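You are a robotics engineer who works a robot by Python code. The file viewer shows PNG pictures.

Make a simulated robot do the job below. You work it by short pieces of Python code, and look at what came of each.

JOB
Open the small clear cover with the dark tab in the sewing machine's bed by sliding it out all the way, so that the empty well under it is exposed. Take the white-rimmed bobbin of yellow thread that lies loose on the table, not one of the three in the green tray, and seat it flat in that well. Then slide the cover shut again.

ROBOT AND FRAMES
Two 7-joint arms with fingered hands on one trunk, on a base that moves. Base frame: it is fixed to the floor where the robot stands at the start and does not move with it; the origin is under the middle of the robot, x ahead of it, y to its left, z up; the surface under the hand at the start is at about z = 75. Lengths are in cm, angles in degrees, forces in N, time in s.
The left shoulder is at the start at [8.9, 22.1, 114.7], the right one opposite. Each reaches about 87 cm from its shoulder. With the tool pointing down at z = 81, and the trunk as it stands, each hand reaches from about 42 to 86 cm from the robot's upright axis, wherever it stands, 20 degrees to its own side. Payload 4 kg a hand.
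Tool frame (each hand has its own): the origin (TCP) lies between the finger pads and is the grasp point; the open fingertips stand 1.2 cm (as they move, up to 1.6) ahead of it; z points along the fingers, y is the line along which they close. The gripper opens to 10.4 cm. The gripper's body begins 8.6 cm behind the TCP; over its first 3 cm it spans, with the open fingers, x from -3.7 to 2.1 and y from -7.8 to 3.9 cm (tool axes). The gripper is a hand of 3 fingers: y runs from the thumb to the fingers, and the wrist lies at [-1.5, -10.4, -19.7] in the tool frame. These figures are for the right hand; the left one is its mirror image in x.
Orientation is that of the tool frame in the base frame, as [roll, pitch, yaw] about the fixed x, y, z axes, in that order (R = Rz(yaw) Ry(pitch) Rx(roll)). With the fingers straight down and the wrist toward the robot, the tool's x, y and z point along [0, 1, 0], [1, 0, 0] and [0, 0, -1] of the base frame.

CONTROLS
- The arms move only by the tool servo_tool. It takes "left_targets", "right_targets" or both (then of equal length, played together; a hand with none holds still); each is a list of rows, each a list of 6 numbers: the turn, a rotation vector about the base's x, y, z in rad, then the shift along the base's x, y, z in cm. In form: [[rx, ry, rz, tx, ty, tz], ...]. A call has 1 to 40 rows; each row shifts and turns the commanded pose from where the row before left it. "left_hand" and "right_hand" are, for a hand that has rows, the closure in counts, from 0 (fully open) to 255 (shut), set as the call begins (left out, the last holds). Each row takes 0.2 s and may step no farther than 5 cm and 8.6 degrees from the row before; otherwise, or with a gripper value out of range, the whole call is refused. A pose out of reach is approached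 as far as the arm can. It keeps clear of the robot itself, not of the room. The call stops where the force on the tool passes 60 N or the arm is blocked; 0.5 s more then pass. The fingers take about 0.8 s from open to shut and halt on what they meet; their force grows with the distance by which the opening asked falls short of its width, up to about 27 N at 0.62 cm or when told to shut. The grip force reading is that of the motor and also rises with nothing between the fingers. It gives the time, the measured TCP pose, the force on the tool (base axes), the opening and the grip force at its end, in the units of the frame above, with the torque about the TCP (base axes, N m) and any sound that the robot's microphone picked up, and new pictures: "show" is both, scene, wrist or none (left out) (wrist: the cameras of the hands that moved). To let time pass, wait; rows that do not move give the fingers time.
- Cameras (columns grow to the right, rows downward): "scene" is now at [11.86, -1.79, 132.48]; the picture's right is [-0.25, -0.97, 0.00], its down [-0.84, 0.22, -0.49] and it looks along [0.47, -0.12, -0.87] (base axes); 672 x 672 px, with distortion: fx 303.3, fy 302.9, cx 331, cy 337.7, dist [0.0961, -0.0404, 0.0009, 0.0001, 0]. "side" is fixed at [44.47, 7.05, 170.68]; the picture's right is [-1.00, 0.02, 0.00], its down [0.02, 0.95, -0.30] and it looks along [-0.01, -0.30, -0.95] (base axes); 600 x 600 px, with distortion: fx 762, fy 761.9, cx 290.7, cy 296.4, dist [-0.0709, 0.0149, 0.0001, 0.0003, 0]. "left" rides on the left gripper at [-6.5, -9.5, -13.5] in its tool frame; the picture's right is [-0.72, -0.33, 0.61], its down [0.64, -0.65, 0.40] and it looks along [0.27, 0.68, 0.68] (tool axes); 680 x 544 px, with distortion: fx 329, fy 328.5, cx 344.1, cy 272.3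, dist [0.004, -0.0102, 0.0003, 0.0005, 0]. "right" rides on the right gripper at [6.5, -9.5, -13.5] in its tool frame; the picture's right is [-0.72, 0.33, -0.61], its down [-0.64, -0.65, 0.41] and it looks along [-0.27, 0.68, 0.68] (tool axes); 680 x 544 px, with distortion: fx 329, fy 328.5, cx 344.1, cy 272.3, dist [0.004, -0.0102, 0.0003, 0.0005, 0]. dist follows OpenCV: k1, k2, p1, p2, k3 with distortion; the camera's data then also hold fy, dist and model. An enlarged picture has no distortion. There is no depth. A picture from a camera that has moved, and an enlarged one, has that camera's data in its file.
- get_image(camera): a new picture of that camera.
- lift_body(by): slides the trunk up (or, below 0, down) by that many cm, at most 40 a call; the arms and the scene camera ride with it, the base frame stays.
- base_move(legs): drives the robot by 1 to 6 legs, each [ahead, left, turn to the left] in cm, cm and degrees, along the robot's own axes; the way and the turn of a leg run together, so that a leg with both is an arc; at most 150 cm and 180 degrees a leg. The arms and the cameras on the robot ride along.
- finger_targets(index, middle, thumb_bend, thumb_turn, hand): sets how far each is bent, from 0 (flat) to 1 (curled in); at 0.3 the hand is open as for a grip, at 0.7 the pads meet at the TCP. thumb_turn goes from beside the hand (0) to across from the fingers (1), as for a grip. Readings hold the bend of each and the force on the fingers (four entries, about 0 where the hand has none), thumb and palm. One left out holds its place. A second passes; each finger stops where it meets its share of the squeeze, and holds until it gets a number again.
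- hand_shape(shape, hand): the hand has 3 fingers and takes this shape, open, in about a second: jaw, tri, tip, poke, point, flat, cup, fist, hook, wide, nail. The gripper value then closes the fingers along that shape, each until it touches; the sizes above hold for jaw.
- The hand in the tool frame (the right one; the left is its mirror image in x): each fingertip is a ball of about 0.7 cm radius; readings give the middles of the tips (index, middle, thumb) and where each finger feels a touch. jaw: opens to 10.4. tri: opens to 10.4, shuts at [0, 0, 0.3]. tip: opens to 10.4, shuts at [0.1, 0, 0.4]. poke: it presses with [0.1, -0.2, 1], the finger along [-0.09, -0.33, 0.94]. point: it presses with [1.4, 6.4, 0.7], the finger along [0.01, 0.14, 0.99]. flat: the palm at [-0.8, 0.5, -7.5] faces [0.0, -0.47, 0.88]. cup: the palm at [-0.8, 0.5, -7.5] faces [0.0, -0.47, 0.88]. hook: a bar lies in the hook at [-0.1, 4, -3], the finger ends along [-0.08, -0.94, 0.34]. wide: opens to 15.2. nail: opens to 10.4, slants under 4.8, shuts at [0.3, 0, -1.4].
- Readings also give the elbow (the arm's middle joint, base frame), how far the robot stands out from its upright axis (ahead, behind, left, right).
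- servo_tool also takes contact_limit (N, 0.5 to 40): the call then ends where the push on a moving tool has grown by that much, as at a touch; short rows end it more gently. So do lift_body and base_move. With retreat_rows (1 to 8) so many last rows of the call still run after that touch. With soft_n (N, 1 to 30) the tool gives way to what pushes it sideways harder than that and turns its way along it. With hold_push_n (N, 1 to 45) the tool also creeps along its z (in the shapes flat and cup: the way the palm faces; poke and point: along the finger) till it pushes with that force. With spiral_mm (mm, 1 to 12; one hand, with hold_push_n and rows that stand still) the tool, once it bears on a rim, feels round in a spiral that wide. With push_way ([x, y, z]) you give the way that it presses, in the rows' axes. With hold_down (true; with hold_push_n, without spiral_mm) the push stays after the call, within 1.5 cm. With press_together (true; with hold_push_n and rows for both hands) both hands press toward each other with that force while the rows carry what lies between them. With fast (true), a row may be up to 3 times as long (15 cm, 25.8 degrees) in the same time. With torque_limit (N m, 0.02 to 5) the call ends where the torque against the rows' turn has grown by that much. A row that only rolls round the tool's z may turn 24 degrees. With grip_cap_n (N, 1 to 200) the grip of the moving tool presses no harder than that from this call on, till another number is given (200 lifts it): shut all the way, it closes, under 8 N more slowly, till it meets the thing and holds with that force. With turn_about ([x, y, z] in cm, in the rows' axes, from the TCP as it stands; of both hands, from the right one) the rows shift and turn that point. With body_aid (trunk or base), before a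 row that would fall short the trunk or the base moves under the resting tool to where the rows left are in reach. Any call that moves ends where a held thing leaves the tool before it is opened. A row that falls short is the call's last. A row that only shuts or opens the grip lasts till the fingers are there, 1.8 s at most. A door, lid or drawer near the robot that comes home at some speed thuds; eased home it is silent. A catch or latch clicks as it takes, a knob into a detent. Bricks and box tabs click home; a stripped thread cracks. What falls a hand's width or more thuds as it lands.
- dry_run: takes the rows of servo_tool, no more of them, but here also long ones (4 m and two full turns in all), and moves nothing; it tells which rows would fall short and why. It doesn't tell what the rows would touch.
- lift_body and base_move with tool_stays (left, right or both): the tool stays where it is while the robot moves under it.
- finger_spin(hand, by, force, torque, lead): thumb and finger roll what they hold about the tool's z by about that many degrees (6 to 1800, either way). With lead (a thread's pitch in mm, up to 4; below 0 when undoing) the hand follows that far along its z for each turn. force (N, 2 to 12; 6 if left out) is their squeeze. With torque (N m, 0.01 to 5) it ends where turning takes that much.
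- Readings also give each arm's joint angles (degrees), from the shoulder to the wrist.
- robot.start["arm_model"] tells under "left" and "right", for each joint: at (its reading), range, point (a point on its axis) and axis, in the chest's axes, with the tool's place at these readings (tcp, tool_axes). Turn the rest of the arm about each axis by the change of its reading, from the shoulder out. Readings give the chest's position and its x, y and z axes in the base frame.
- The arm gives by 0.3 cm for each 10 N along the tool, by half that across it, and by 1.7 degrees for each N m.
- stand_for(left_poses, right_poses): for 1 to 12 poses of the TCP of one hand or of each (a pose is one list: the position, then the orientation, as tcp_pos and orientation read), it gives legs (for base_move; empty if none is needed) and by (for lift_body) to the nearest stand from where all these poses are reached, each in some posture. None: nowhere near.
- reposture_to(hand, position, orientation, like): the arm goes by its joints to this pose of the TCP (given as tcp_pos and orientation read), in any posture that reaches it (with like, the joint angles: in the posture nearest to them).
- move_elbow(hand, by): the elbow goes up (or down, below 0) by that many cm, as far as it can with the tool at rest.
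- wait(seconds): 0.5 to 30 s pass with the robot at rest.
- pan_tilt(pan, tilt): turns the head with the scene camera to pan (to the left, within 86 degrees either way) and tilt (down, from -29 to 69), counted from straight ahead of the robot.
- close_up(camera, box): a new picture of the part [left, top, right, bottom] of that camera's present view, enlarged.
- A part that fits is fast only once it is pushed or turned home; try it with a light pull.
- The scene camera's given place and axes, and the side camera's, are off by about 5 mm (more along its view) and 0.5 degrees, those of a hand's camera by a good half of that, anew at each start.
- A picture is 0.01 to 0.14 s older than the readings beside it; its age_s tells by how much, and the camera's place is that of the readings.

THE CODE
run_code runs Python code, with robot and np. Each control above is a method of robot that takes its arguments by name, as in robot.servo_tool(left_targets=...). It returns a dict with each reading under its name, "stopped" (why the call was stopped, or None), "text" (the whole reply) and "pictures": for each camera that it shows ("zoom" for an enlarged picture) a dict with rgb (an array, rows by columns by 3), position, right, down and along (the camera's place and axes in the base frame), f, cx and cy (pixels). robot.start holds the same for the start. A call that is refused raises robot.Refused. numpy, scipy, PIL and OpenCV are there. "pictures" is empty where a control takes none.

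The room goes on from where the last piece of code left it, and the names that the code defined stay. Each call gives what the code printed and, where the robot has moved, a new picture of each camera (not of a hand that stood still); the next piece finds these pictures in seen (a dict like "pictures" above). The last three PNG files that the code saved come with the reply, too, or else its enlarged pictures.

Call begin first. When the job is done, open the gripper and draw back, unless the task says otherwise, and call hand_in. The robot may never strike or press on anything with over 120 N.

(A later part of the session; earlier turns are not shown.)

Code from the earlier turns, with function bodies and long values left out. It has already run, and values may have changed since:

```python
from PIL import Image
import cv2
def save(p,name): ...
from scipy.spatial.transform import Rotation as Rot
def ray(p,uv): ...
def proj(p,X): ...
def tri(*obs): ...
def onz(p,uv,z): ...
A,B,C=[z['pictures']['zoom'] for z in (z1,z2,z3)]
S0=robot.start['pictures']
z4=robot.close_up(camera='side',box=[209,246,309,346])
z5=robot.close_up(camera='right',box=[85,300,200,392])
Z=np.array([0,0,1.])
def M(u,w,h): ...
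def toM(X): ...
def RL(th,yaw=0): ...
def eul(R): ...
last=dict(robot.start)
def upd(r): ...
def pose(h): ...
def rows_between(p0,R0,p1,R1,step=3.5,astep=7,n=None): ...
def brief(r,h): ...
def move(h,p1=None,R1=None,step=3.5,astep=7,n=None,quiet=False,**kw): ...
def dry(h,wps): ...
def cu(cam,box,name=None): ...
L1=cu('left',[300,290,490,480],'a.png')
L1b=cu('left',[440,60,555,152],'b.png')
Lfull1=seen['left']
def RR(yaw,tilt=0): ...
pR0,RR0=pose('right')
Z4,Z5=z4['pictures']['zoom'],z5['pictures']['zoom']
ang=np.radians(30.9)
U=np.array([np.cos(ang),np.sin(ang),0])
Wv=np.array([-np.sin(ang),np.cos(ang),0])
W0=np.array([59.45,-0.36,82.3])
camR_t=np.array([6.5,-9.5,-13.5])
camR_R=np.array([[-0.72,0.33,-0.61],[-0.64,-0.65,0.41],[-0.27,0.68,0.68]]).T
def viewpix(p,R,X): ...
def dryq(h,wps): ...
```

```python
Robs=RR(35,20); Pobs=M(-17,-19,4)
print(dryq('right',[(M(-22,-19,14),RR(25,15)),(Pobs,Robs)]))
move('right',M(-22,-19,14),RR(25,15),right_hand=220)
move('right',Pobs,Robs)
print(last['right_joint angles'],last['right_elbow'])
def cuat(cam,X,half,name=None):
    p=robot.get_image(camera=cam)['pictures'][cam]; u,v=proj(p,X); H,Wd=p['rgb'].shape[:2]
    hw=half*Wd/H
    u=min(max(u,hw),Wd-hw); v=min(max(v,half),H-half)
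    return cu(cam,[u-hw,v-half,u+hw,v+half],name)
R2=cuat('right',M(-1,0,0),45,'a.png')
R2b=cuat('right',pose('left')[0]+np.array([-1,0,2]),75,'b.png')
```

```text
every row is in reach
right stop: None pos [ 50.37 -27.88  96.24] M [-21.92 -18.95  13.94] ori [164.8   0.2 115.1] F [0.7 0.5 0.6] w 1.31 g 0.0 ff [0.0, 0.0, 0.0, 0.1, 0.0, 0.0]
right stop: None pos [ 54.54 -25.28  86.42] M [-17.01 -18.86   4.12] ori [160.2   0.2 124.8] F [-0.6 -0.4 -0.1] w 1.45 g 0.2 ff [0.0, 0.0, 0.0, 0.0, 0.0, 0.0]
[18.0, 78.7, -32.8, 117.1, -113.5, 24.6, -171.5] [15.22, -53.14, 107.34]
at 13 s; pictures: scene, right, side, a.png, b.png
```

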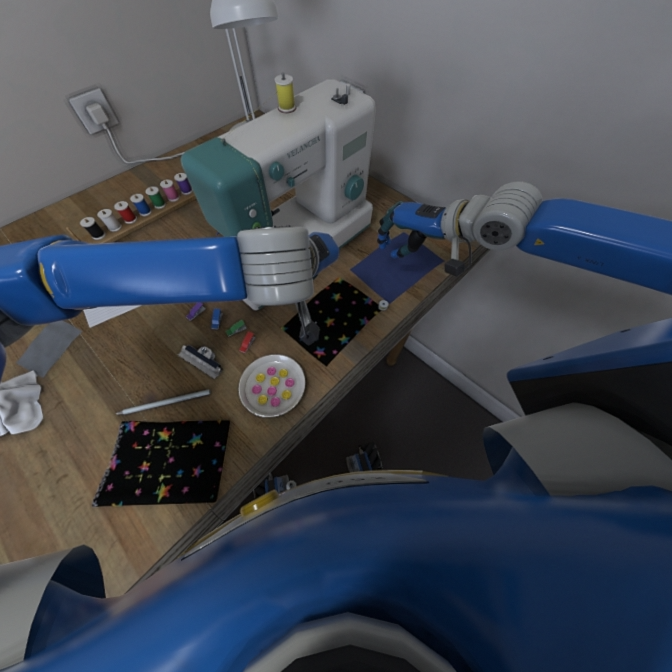

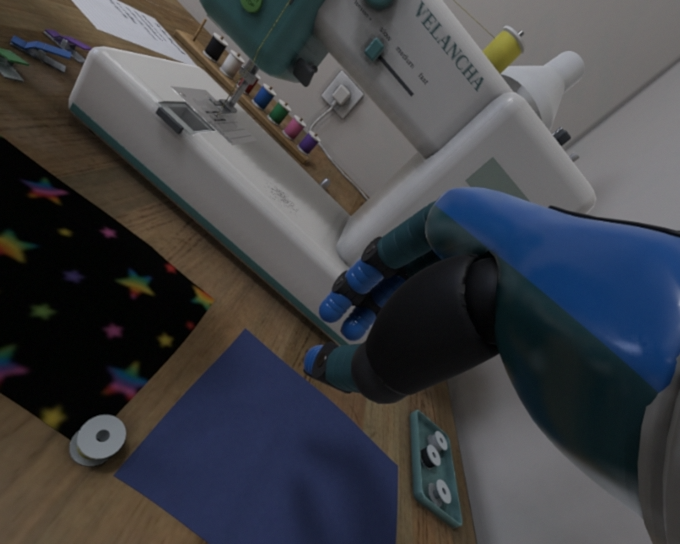

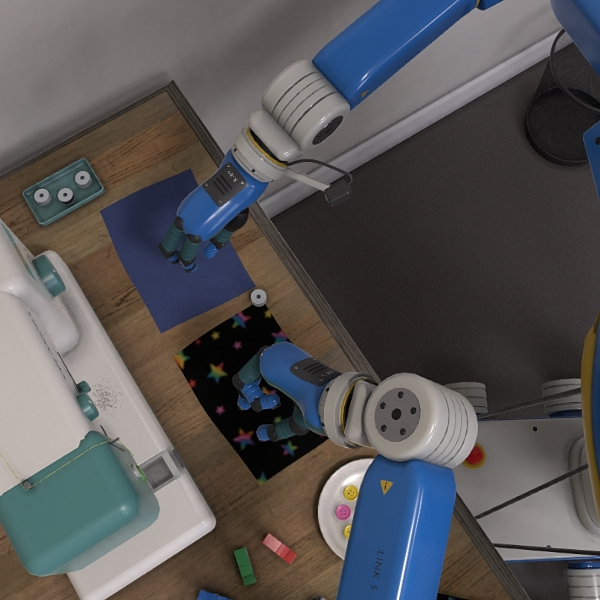

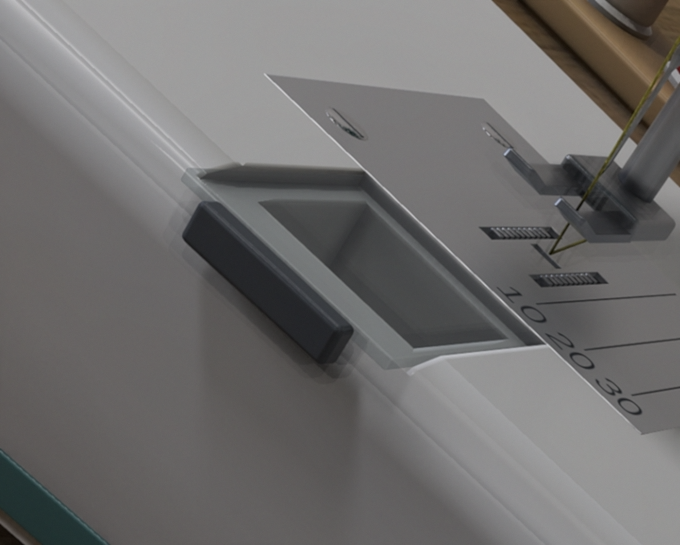

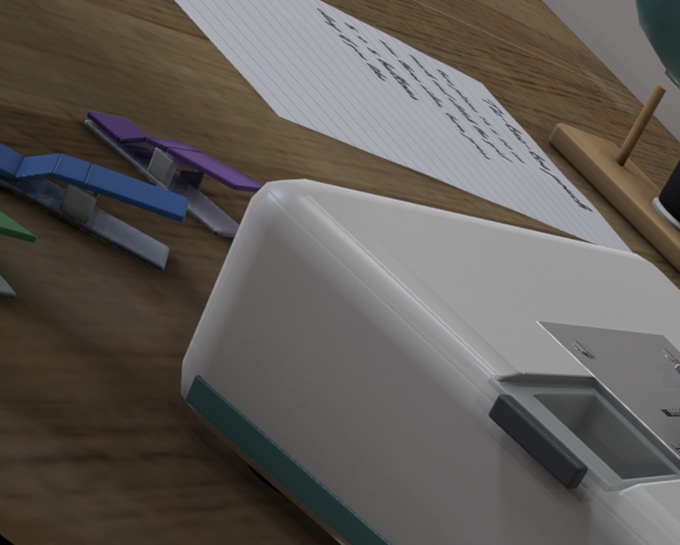

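```python
def T(name,*obs):
    X,e=tri(*obs); print(name,toM(X),e); return X
def onM(p,uv,axis,val):
    o,d=ray(p,uv); n=[U,Wv,Z][axis]; t=(val-(o-W0)@n)/(d@n); return toM(o+t*d)
T('FL',(L1,(427,317)),(B,(138,320)),(A,(318,328)),(R2,(259,201)))
T('FR',(L1,(384,233)),(B,(271,368)),(A,(260,226)),(R2,(413,348)))
T('BL',(L1,(391,358)),(B,(170,252)),(A,(219,393)),(R2,(367,202)))
T('BR',(L1,(353,279)),(B,(298,303)),(R2,(510,345)))
T('plateFL',(L1,(416,438)),(B,(60,193)),(R2,(265,74)))
T('plateBL',(L1,(343,519)),(B,(141,53)),(R2,(484,99)))
T('plateFR',(B,(399,325)),(R2,(642,433)))
T('recBR',(L1,(339,273)),(B,(318,296)),(R2,(548,345)))
T('recBL',(L1,(389,373)),(B,(155,233)),(R2,(365,170)))
print('R2 on h=0: ',[onM(R2,uv,2,0) for uv in [(259,201),(413,348),(367,202),(510,345)]])
for n,uv in dict(rtf=(342,333),rtb=(354,328),rbf=(322,362),rbb=(334,364)).items(): print(n,onM(R2,uv,1,-1.15))
for n,uv in dict(ltb=(215,202),ltf=(203,204),lbf=(182,238)).items(): print(n,onM(R2,uv,1,1.15))
for n,uv in dict(ltb=(438,281),ltf=(446,279),lbf=(456,274)).items(): print('L1',n,onM(L1,uv,1,1.15))
print('side tab',[onM(A,uv,2,0.2) for uv in [(313,201),(327,194),(365,289),(378,283)]])
print('side cover',[onM(A,uv,2,0.2) for uv in [(298,182),(373,312)]])
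print('well floor BR', onM(L1,(387,271),1,-1.38), 'BL',onM(B,(174,291),1,1.38),onM(R2,(326,257),1,1.38))
print('stripe',onM(R2,(0,450),0,-2.7),onM(R2,(110,544),0,-2.7))
```

```text
FL [-1.31  1.41  0.02] [0.05 0.07 0.06 0.06]
FR [-1.33 -1.41  0.01] [0.05 0.06 0.05 0.07]
BL [1.34 1.4  0.11] [0.02 0.05 0.02 0.05]
BR [ 1.37 -1.45  0.03] [0.02 0.08 0.07]
plateFL [1.64 3.71 0.37] [0.01 0.03 0.03]
plateBL [8.07 3.7  0.41] [0.01 0.06 0.07]
plateFR [ 1.6  -3.78  0.44] [0.05 0.05]
recBR [ 1.58 -1.84  0.37] [0.04 0.06 0.09]
recBL [1.51 1.76 0.38] [0.07 0.04 0.08]
R2 on h=0:  [array([-1.11,  1.48,  0.  ]), array([-1.15, -1.35,  0.  ]), array([1.7 , 1.52, 0.  ]), array([ 1.52, -1.47,  0.  ])]
rtf [-2.83 -1.15  0.18]
rtb [-2.6  -1.15  0.26]
rbf [-2.88 -1.15 -0.34]
rbb [-2.54 -1.15 -0.41]
ltb [-2.74  1.15  0.27]
ltf [-2.97  1.15  0.23]
lbf [-3.    1.15 -0.36]
L1 ltb [-2.88  1.15  0.18]
L1 ltf [-2.9   1.15 -0.1 ]
L1 lbf [-3.08  1.15 -0.37]
side tab [array([-2.63, -1.2 ,  0.2 ]), array([-2.98, -1.16,  0.2 ]), array([-2.65,  1.19,  0.2 ]), array([-2.97,  1.23,  0.2 ])]
side cover [array([-2.55, -1.76,  0.2 ]), array([-2.55,  1.74,  0.2 ])]
well floor BR [ 1.19 -1.38 -1.22] BL [ 1.28  1.38 -1.34] [ 1.2   1.38 -0.97]
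stripe [-2.7   2.04 -5.2 ] [-2.7   0.09 -5.15]
at 13 s; pictures: none, as the robot has not moved
```

```python
R35=RL(35)
def tips(h='left'):
    p,R=pose(h); return np.array([p+R@np.array(t) for t in last[h+'_fingertips']])
def tipsM(): return np.array([toM(t) for t in tips()])
PC=np.array([0.02,-0.1,0.33])
def goP(u,w,h,R=None,**kw):
    R=R35 if R is None else R
    return move('left',M(u,w,h)-R@PC,R,**kw)
goP(-8,0,3,left_hand=178)
goP(-5,0,0.5,step=1.5)
print(tipsM())
def mark(p,pts,name,rad=None):
    im=np.ascontiguousarray(np.asarray(p['rgb']).astype('uint8')).copy()
    for X in pts:
        u,v=proj(p,X); cv2.drawMarker(im,(int(round(u)),int(round(v))),(255,0,0),cv2.MARKER_CROSS,9,1)
        if rad: cv2.circle(im,(int(round(u)),int(round(v))),int(p['f']*rad/((X-p['position'])@np.array(p['along']))),(255,255,0),1)
    Image.fromarray(im).save(name)
R3=cuat('right',M(-3,0,0.5),45); mark(R3,tips()[[0,2]],'a.png',0.75)
L3=cuat('left',M(-3,0,0.5),70); mark(L3,tips()[[0,2]],'b.png',0.75)
S3=cuat('side',M(-3,0,0.5),50); mark(S3,tips()[[0,2]],'c.png',0.75)
```

```text
left stop: None pos [52.21 -4.67 85.78] M [-8.43  0.02  3.48] ori [-179.8  -35.    30.8] F [ 0.2 -0.3  0.1] w 3.1 g 0.0 ff [0.1, 0.0, 0.1, 0.0, 0.0, 0.0]
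left stop: None pos [55.01 -3.01 83.1 ] M [-5.17  0.01  0.8 ] ori [-179.7  -35.1   30.7] F [-0.5 -0.1  0.2] w 3.1 g 0.1 ff [0.0, 0.0, 0.0, 0.0, 0.1, 0.1]
[[-4.91 -2.13  0.51]
 [-7.26  0.42  5.15]
 [-4.98  2.32  0.56]]
at 15 s; pictures: scene, left, side, a.png, b.png, c.png
```

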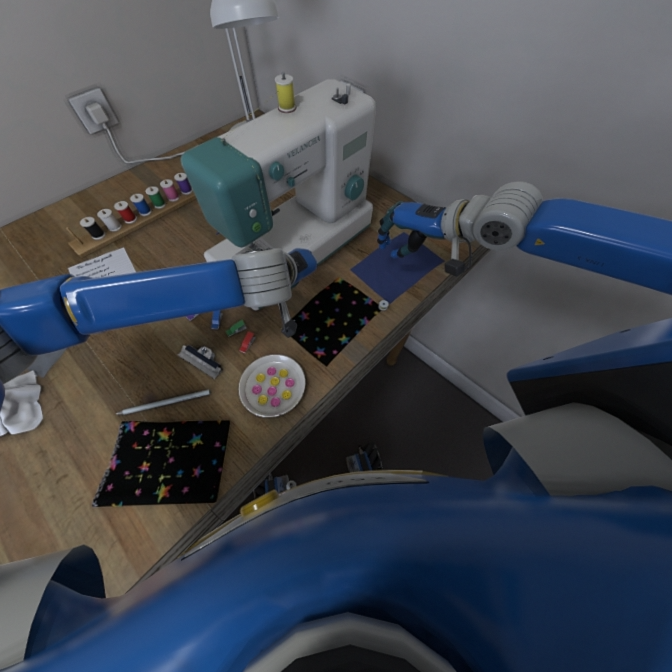

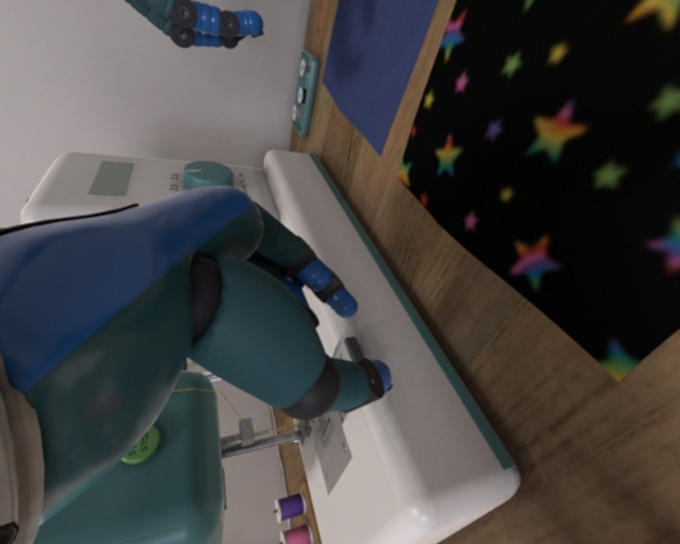

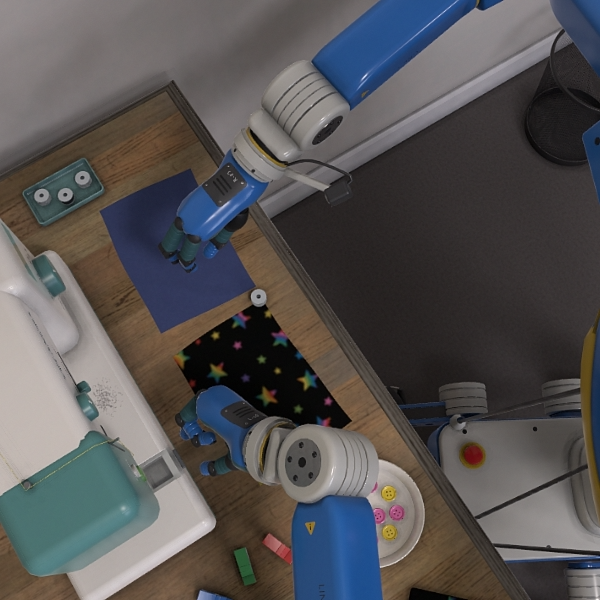

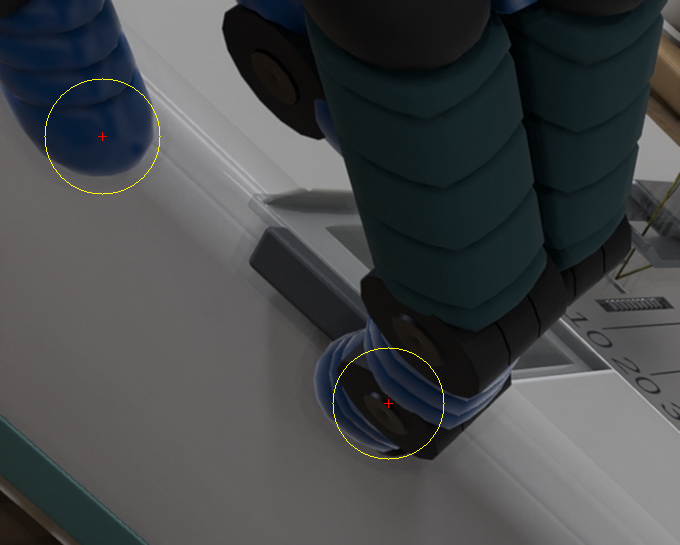

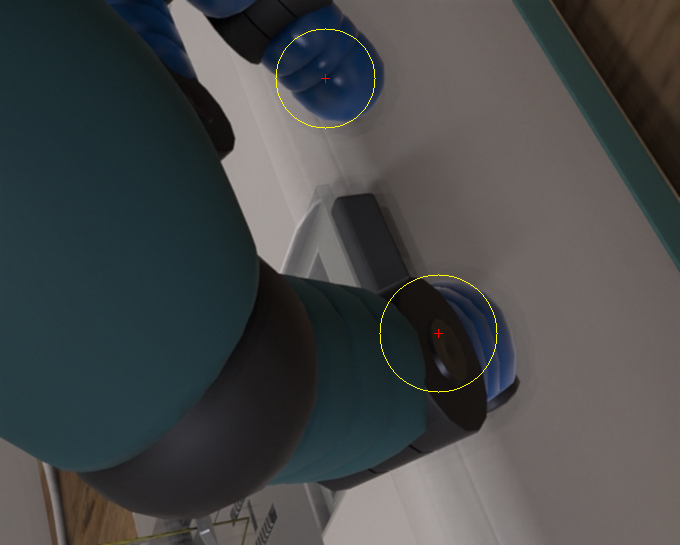

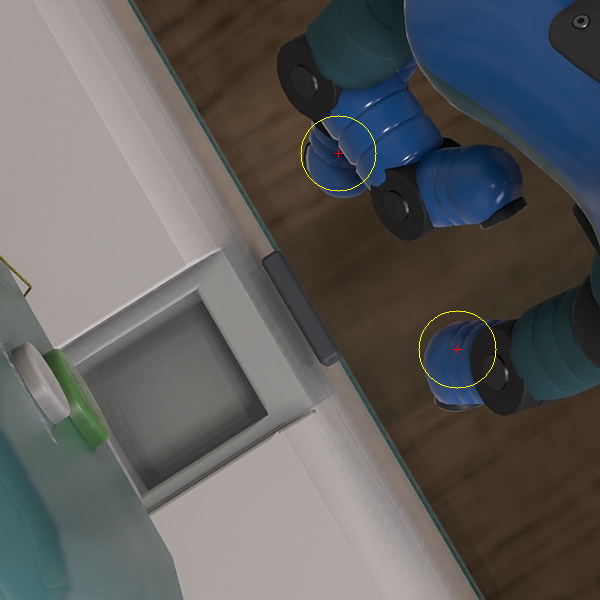

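```python
Xt=T('thumb',(R3,(100,122)),(L3,(459,341)),(S3,(462,365)))
Xi=T('index',(R3,(366,386)),(L3,(338,77)),(S3,(341,162)))
print(tipsM())
T('tab rtf',(R2,(342,333)),(L3,(352,197)),(S3,(274,251)))
T('tab FR well',(L3,(318,256)),(S3,(200,289)),(R2,(413,348)))
```

```text
thumb [-4.92  2.54  0.48] [0.16 0.16 0.09]
index [-4.98 -1.92  0.46] [0.1  0.13 0.11]
[[-4.91 -2.13  0.51]
 [-7.26  0.42  5.15]
 [-4.98  2.32  0.56]]
tab rtf [-2.97 -1.23  0.06] [0.18 0.21 0.06]
tab FR well [-1.34 -1.4   0.02] [0.06 0.03 0.06]
at 15 s; pictures: none, as the robot has not moved
```

```python
OFF=np.array([-0.03,0.22,-0.06])
def pinchM(): t=tipsM(); return (t[0]+t[2])/2+OFF
def dM(d): return d[0]*U+d[1]*Wv+d[2]*Z
def FM(h='left',key='_ft_force'):
    f=np.array(last[h+key]); return np.array([f@U,f@Wv,f@Z])
def step(d,n=1,still=0,h='left',**kw):
    rows=[list(map(float,np.r_[0,0,0,dM(np.array(d,float))/n]))]*n+[[0.]*6]*still
    r=upd(robot.servo_tool(**{h+'_targets':rows},**kw))
    print('stop:',r['stopped'],'pinch',pinchM(),'F',FM(h,'_mean force' if (h+'_mean force') in r else '_ft_force'),'w',last[h+'_gripper_width'],'g',last[h+'_grasp_force'],'ff',last[h+'_finger forces'],{k:v for k,v in r.items() if 'sound' in k or 'touch' in k or 'heard' in k})
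    return r
def toP(t,n=1,**kw): return step(np.array(t)-pinchM(),n,**kw)
toP([-3.9,0,0.0],2,still=2)
r=step([0.9,0,0],9,contact_limit=2.0)
print(r['text'])
R3=cuat('right',M(-3,0,0.5),45,'a.png')
L3=cuat('left',M(-3,0,0.5),60,'b.png')
S3=cuat('side',M(-3,0,0.5),50,'c.png')
```

```text
stop: None pinch [-4.02 -0.06 -0.16] F [ 0.43 -0.31 -0.27] w 3.1 g 0.0 ff [0.1, 0.1, 0.0, 0.1, 0.0, 0.0] {}
stop: stopped in row 9 (left hand): the force on the tool changed by as much as was asked; the commanded pose now lies on the row's line, as far along as the tool got pinch [-3.43 -0.13 -0.1 ] F [-1.49 -1.32 -0.5 ] w 3.15 g 0.1 ff [0.0, 0.0, 0.0, 0.0, 1.8, 0.1] {'left_touch': [None, None, [0.49, -2.5, 1.05]]}
clock: 17.9
left_tcp_pos: [56.61, -2.55, 82.55]
left_orientation: [-179.8, -35.1, 30.8]
left_ft_force: [-0.6, -1.9, -0.5]
left_moment: [0.03, 0.01, 0.07]
left_gripper_width: 3.15
left_grasp_force: 0.1
left_shape: tip
left_bend: [0.58, 0.93, 0.58, 1.0]
left_finger forces: [0.0, 0.0, 0.0, 0.0, 1.8, 0.1]
left_fingertips: [[0.05, 2.14, 0.38], [0.79, -0.43, -4.76], [-0.11, -2.27, 0.28]]
left_touch: [-, -, [0.49, -2.5, 1.05]]
left_joint angles: [63.0, 35.1, -76.5, 108.9, 20.6, -67.0, 26.8]
left_elbow: [36.79, 32.56, 103.79]
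right_tcp_pos: [54.55, -25.28, 86.42]
right_orientation: [160.2, 0.1, 124.8]
right_ft_force: [-0.1, 0.6, -0.2]
right_moment: [0.0, 0.02, 0.04]
right_gripper_width: 1.45
right_grasp_force: 0.2
right_shape: jaw
right_bend: [0.65, 0.65, 0.65, 1.0]
right_finger forces: [0.0, 0.1, 0.0, 0.0, 0.0, 0.0]
right_fingertips: [[0.57, 1.45, 0.47], [-1.1, 1.38, 0.31], [-0.07, -1.62, 0.38]]
right_joint angles: [18.0, 78.7, -32.7, 117.2, -113.4, 24.7, -171.5]
right_elbow: [15.22, -53.14, 107.34]
left joints allow a turn about the tool's z of: [200.0, -120.0]
trunk travel left (down, up): [-55.1, 38.9]
robot x, y, heading: [-0.01, 0.15, 0.1]
stands out: [59.2, 32.9, 38.6, 60.5]
chest position: [0.21, -0.29, 113.52]
chest axes: [[1.0, 0.0, -0.0021], [0.0, 1.0, 0.0016], [0.0021, -0.0016, 1.0]]
head pan, tilt: [-14.6, 60.5]
stopped in row 9 (left hand): the force on the tool changed by as much as was asked; the commanded pose now lies on the row's line, as far along as the tool got
at 18 s; pictures: scene, left, side, a.png, b.png, c.png
```

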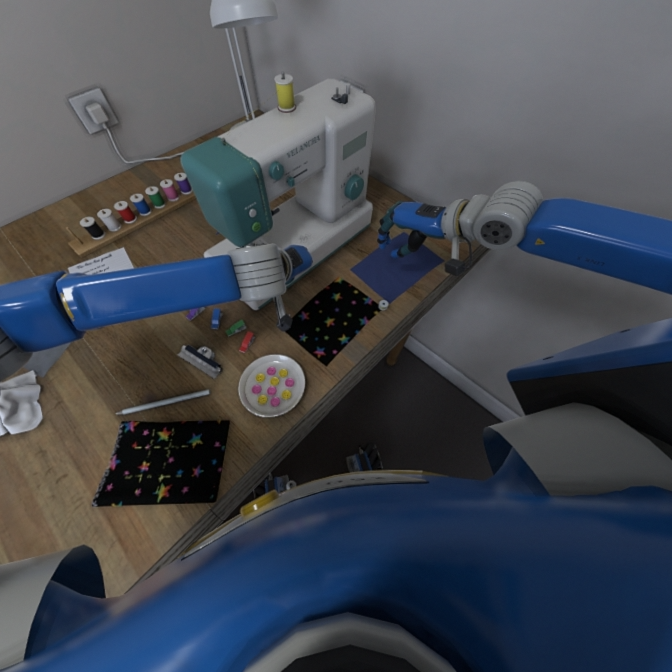

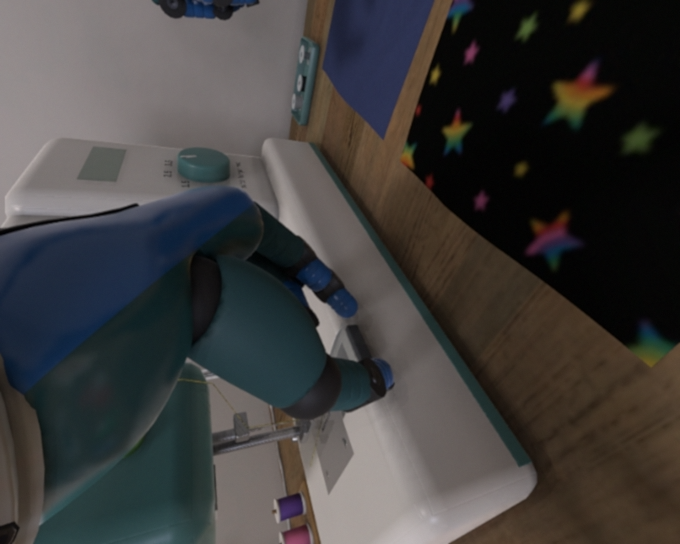

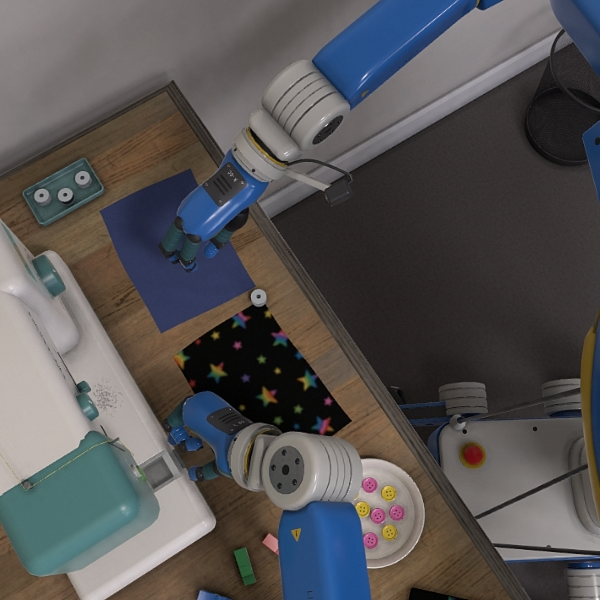

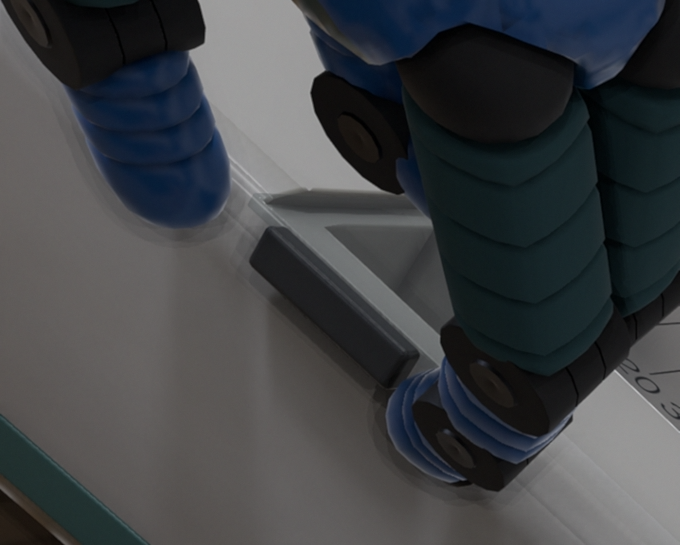

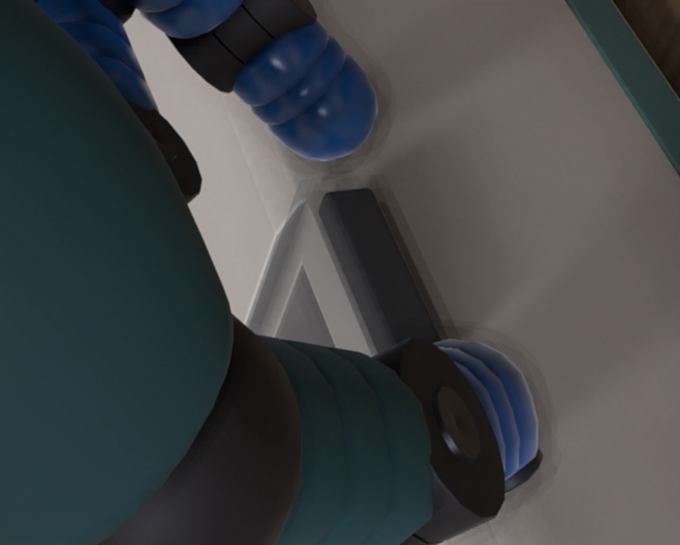

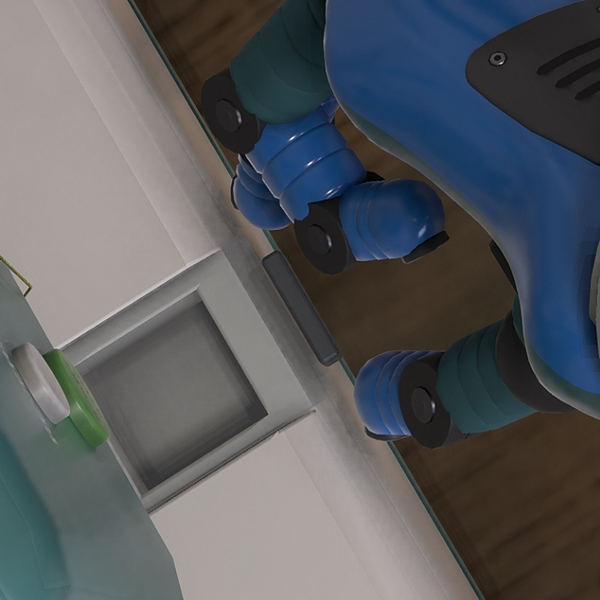

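```python
step([-0.02,0.08,0],1,still=1)
r=step([0,0,0],1,still=5,left_hand=255,grip_cap_n=7)
print(last['left_fingertips'],last.get('left_touch'))
R3=cuat('right',M(-3,0,0.5),45,'a.png')
L3=cuat('left',M(-3,0,0.5),60,'b.png')
S3=cuat('side',M(-3,0,0.5),50,'c.png')
```

```text
stop: None pinch [-3.6   0.13 -0.07] F [-2.32  0.22 -0.1 ] w 3.22 g 0.1 ff [0.2, 0.0, 0.1, 0.0, 2.1, 0.1] {'left_touch': [None, None, [0.46, -2.56, 1.11]]}
stop: None pinch [-3.75 -0.18 -0.03] F [-2.36 -0.23 -0.06] w 1.82 g 7.0 ff [3.1, 0.0, 0.0, 0.0, 2.8, 0.0] {'left_touch': [[0.41, 1.31, 0.68], None, [0.43, -1.08, 0.82]]}
[[-0.16, 1.31, 0.29], [0.93, -0.25, -4.99], [-0.19, -0.96, 0.18]] [[0.41, 1.31, 0.68], None, [0.43, -1.08, 0.82]]
at 21 s; pictures: scene, left, side, a.png, b.png, c.png
```

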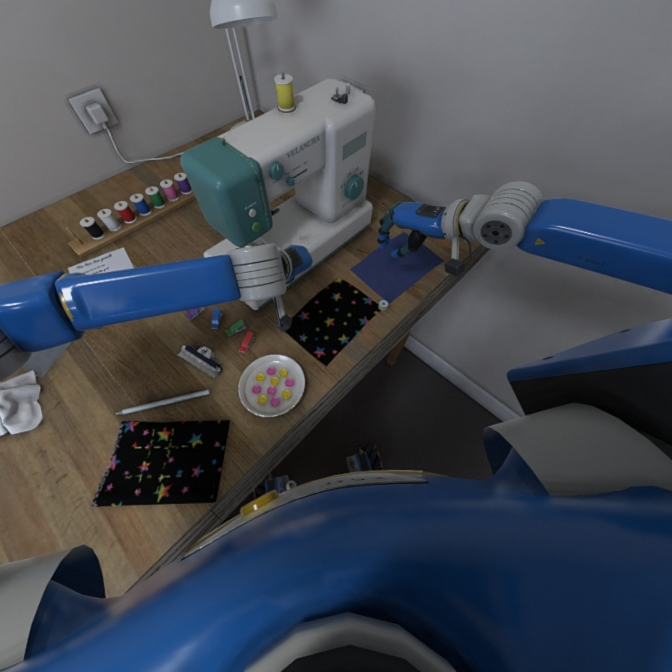

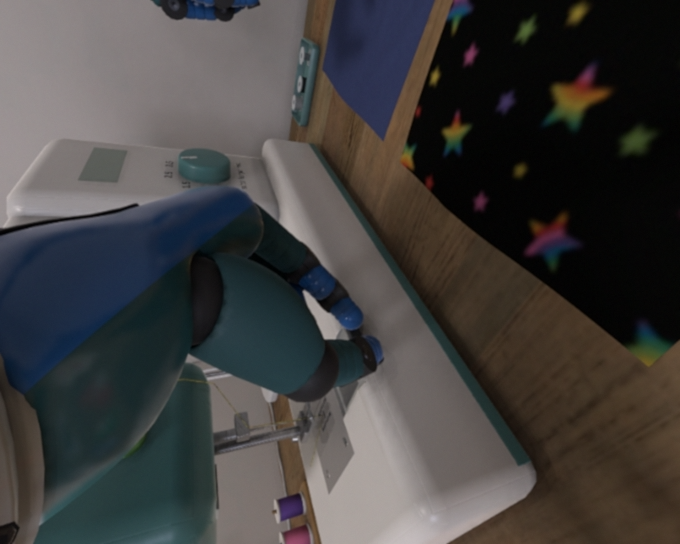

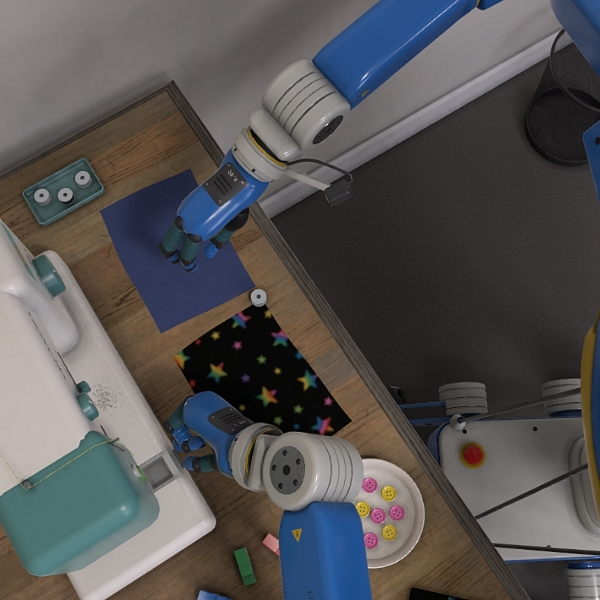

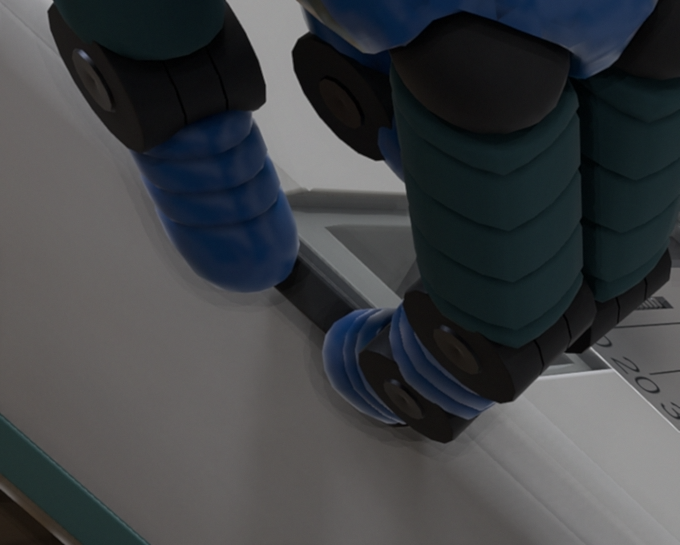

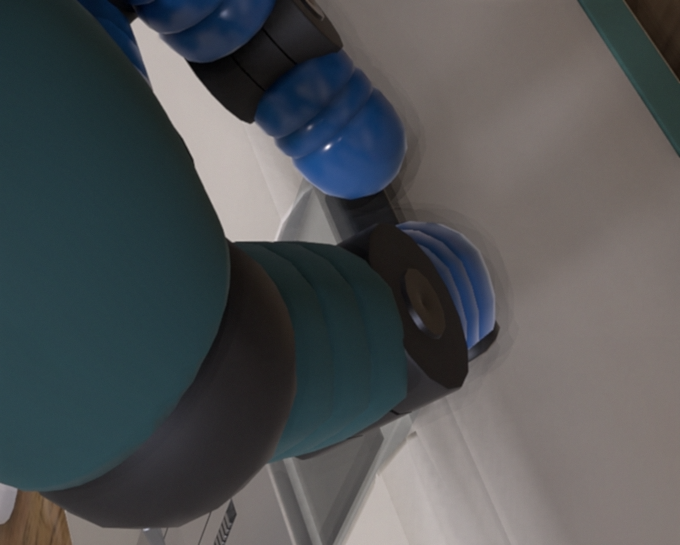

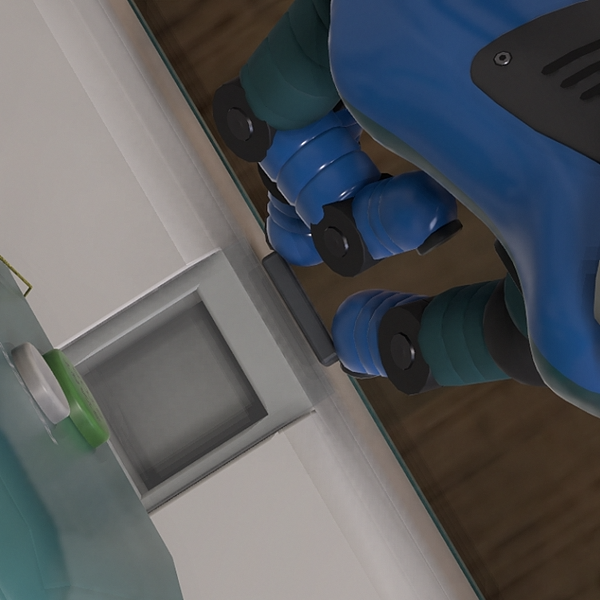

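```python
step([-1.5,0,0],2,still=1)
step([-5,0,5],3,still=1,left_hand=180,grip_cap_n=200)
Rp=RR(20,35)
tipP=np.array([-1.4,6.4,0.7])
print(dryq('left',[(M(-12,2,12)-Rp@tipP,Rp),(M(-2.5,0,3)-Rp@tipP,Rp),(M(-2.5,0,0.2)-Rp@tipP,Rp),(M(-7,0,0.2)-Rp@tipP,Rp)]))
print(toM(M(-12,2,12)-Rp@tipP), 'wrist',toM(M(-2.5,0,0.2)-Rp@tipP+Rp@np.array([1.5,-10.4,-19.7])),'cam',toM(M(-2.5,0,0.2)-Rp@tipP+Rp@np.array([-6.5,-9.5,-13.5])))
print('right cam',toM(R3['position']))
```

```text
stop: stopped in row 3 (left hand): the held thing left the tool; the commanded pose is now the measured one pinch [-5.   -0.22 -0.01] F [0.09 0.53 0.3 ] w 1.47 g 4.4 ff [0.0, 0.0, 0.0, 0.0, 0.0, 0.0] {}
stop: None pinch [-9.56 -0.12  4.85] F [ 0.99  0.69 -0.6 ] w 3.06 g 0.1 ff [0.0, 0.0, 0.1, 0.1, 0.0, 0.0] {}
every row is in reach
[-17.28   4.44   8.9 ] wrist [-26.95   7.66   7.27] cam [-24.25  -1.     2.71]
right cam [-30.92 -13.34  13.71]
at 24 s; pictures: scene, left, side
```

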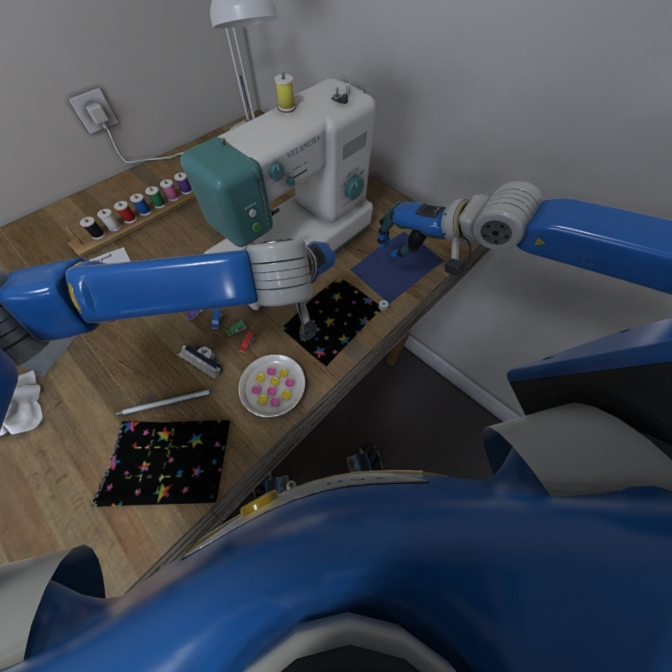

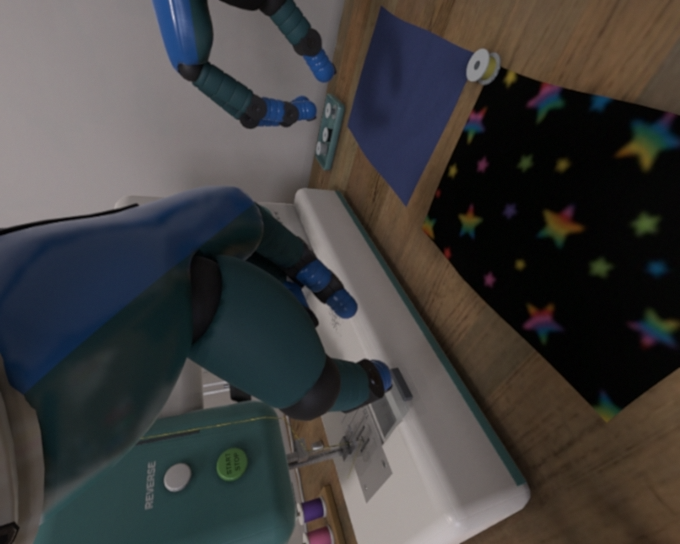

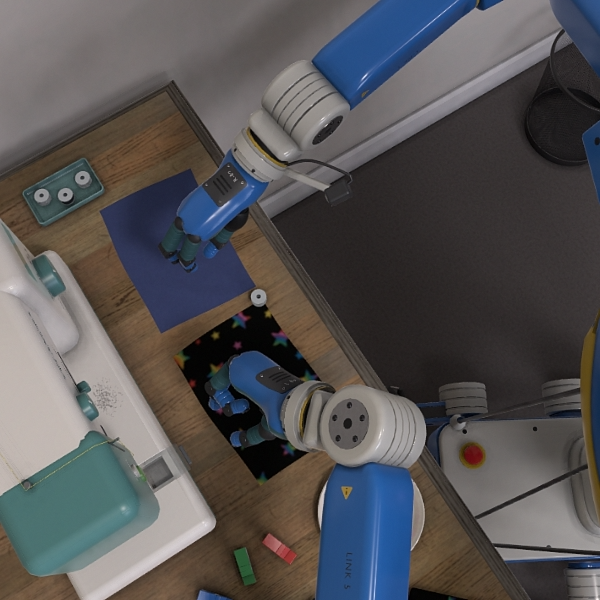

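```python
R3=cuat('right',M(-3,0,0.5),45,'a.png')
S3=cuat('side',M(-3,0,0.5),50,'c.png')
```

```text
at 24 s; pictures: a.png, c.png
```

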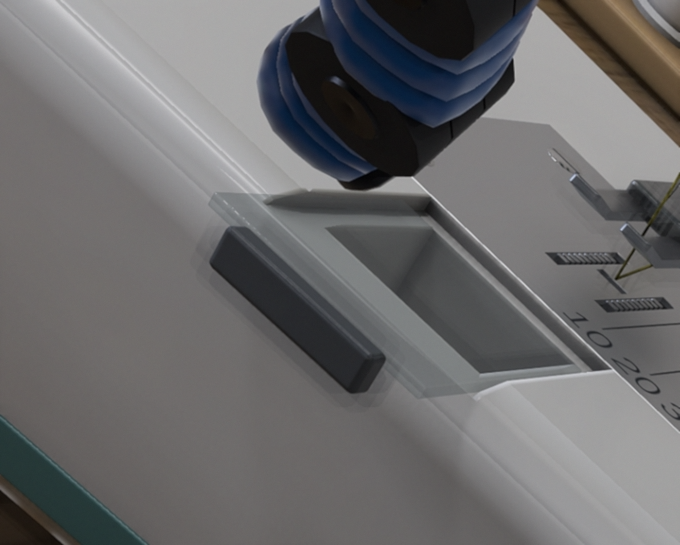

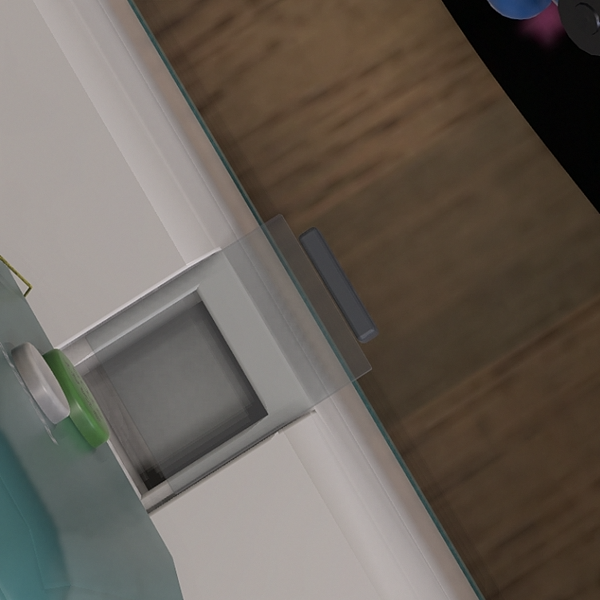

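```python
print('side tab',[onM(S3,uv,2,0.2) for uv in [(300,235),(316,227),(362,343),(379,334)]])
print('cover',[onM(S3,uv,2,0.2) for uv in [(280,214),(371,370),(85,336),(175,493)]])
toP([-6,0,0],3,still=2)
toP([-4.6,0,-0.2],2,still=2)
toP([-4.05,0,-0.2],2,still=2)
R3=cuat('right',M(-3,0,0.5),45,'a.png')
L3=cuat('left',M(-3,0,0.5),60,'b.png')
S3=cuat('side',M(-3,0,0.5),50,'c.png')
```

```text
side tab [array([-3.5, -1.2,  0.2]), array([-3.83, -1.17,  0.2 ]), array([-3.48,  1.21,  0.2 ]), array([-3.85,  1.24,  0.2 ])]
cover [array([-3.37, -1.76,  0.2 ]), array([-3.38,  1.74,  0.2 ]), array([ 0.95, -1.75,  0.2 ]), array([0.92, 1.73, 0.2 ])]
stop: None pinch [-6.23  0.12 -0.05] F [ 0.54 -0.48 -0.81] w 3.06 g 0.0 ff [0.0, 0.1, 0.1, 0.0, 0.0, 0.1] {}
stop: None pinch [-4.59  0.04 -0.12] F [ 0.01 -0.24 -0.06] w 3.06 g 0.0 ff [0.0, 0.1, 0.1, 0.0, 0.0, 0.1] {}
stop: None pinch [-4.18 -0.01 -0.08] F [ 0.21 -0.49  0.23] w 3.06 g 0.1 ff [0.1, 0.0, 0.0, 0.0, 0.1, 0.0] {}
at 27 s; pictures: scene, left, side, a.png, b.png, c.png
```

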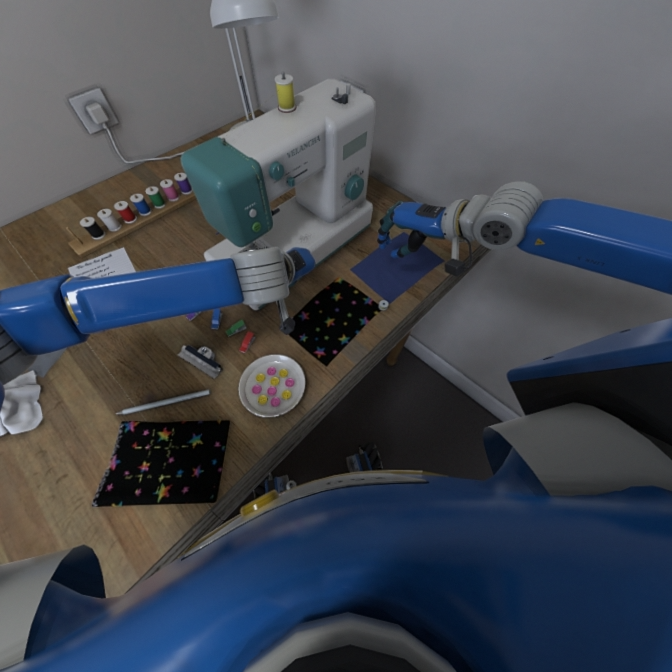

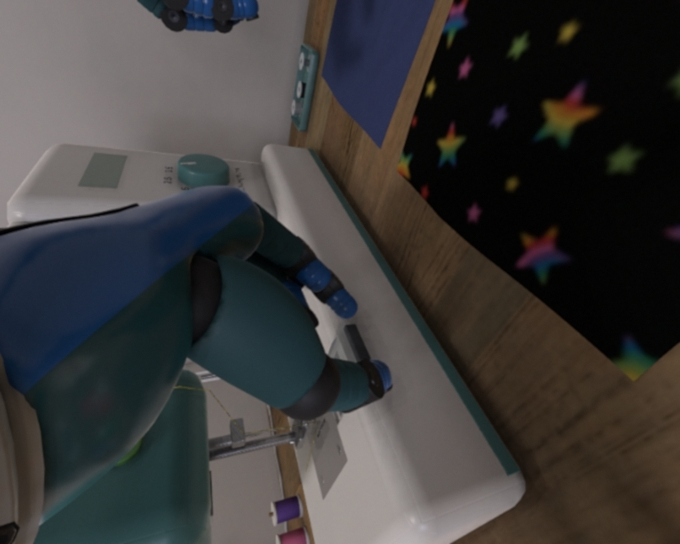

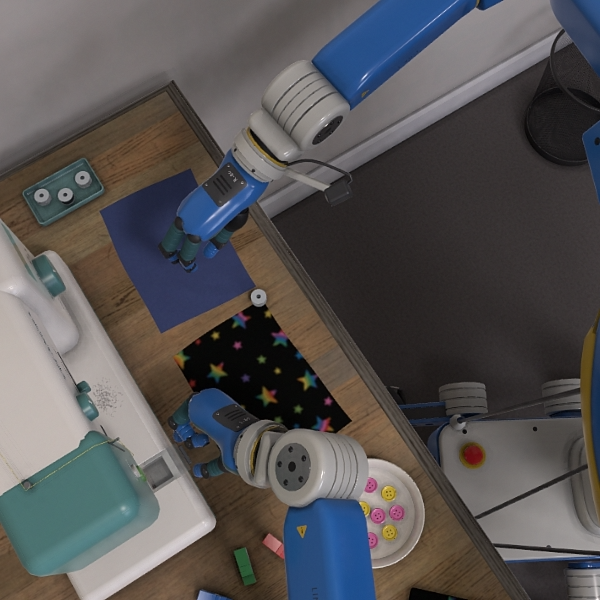

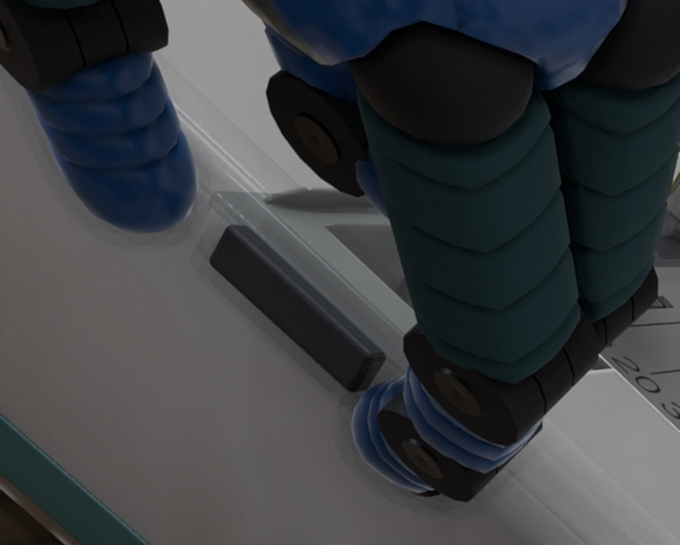

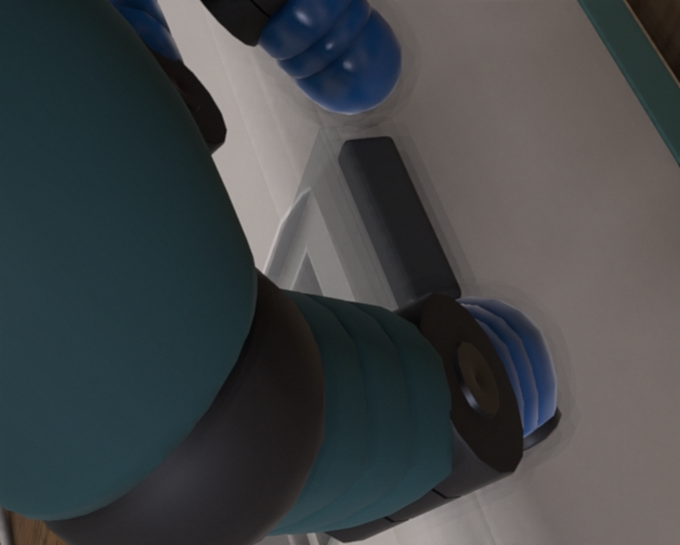

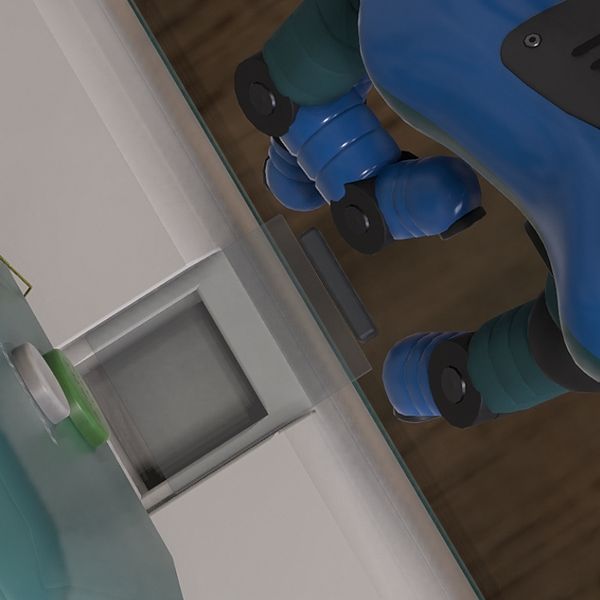

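```python
step([0.2,0,-0.12],1,still=2)
r=step([0,0,0],1,still=6,left_hand=255,grip_cap_n=7)
print(last['left_fingertips'],last.get('left_touch'))
r=step([-1.5,0,0],8,still=2,contact_limit=4)
print(last['left_fingertips'],last.get('left_touch'))
R3=cuat('right',M(-3,0,0.5),45,'a.png')
S3=cuat('side',M(-3,0,0.5),50,'c.png')
```

```text
stop: None pinch [-4.   -0.01 -0.45] F [-0.25 -0.28 -0.2 ] w 3.06 g 0.0 ff [0.1, 0.0, 0.1, 0.1, 0.1, 0.0] {}
stop: None pinch [-4.03 -0.02 -0.44] F [-0.35 -0.68  0.01] w 2.33 g 2.8 ff [2.4, 0.1, 0.0, 0.0, 1.4, 0.0] {'left_touch': [[0.24, 1.2, 0.49], None, [0.28, -1.28, 0.35]]}
[[0.04, 1.61, 0.4], [0.79, -0.27, -5.23], [-0.08, -1.79, 0.25]] [[0.24, 1.2, 0.49], None, [0.28, -1.28, 0.35]]
stop: stopped in row 5 (left hand): the held thing left the tool; the commanded pose is now the measured one pinch [-4.43 -0.05 -0.23] F [ 0.05 -0.5  -0.4 ] w 1.72 g 4.4 ff [0.6, 0.0, 0.0, 0.0, 0.1, 0.0] {'left_touch': [[0.41, 1.3, 0.94], None, None]}
[[0.01, 1.08, 0.3], [0.77, -0.23, -5.64], [-0.05, -1.25, 0.12]] [[0.41, 1.3, 0.94], None, None]
at 31 s; pictures: scene, left, side, a.png, c.png
```

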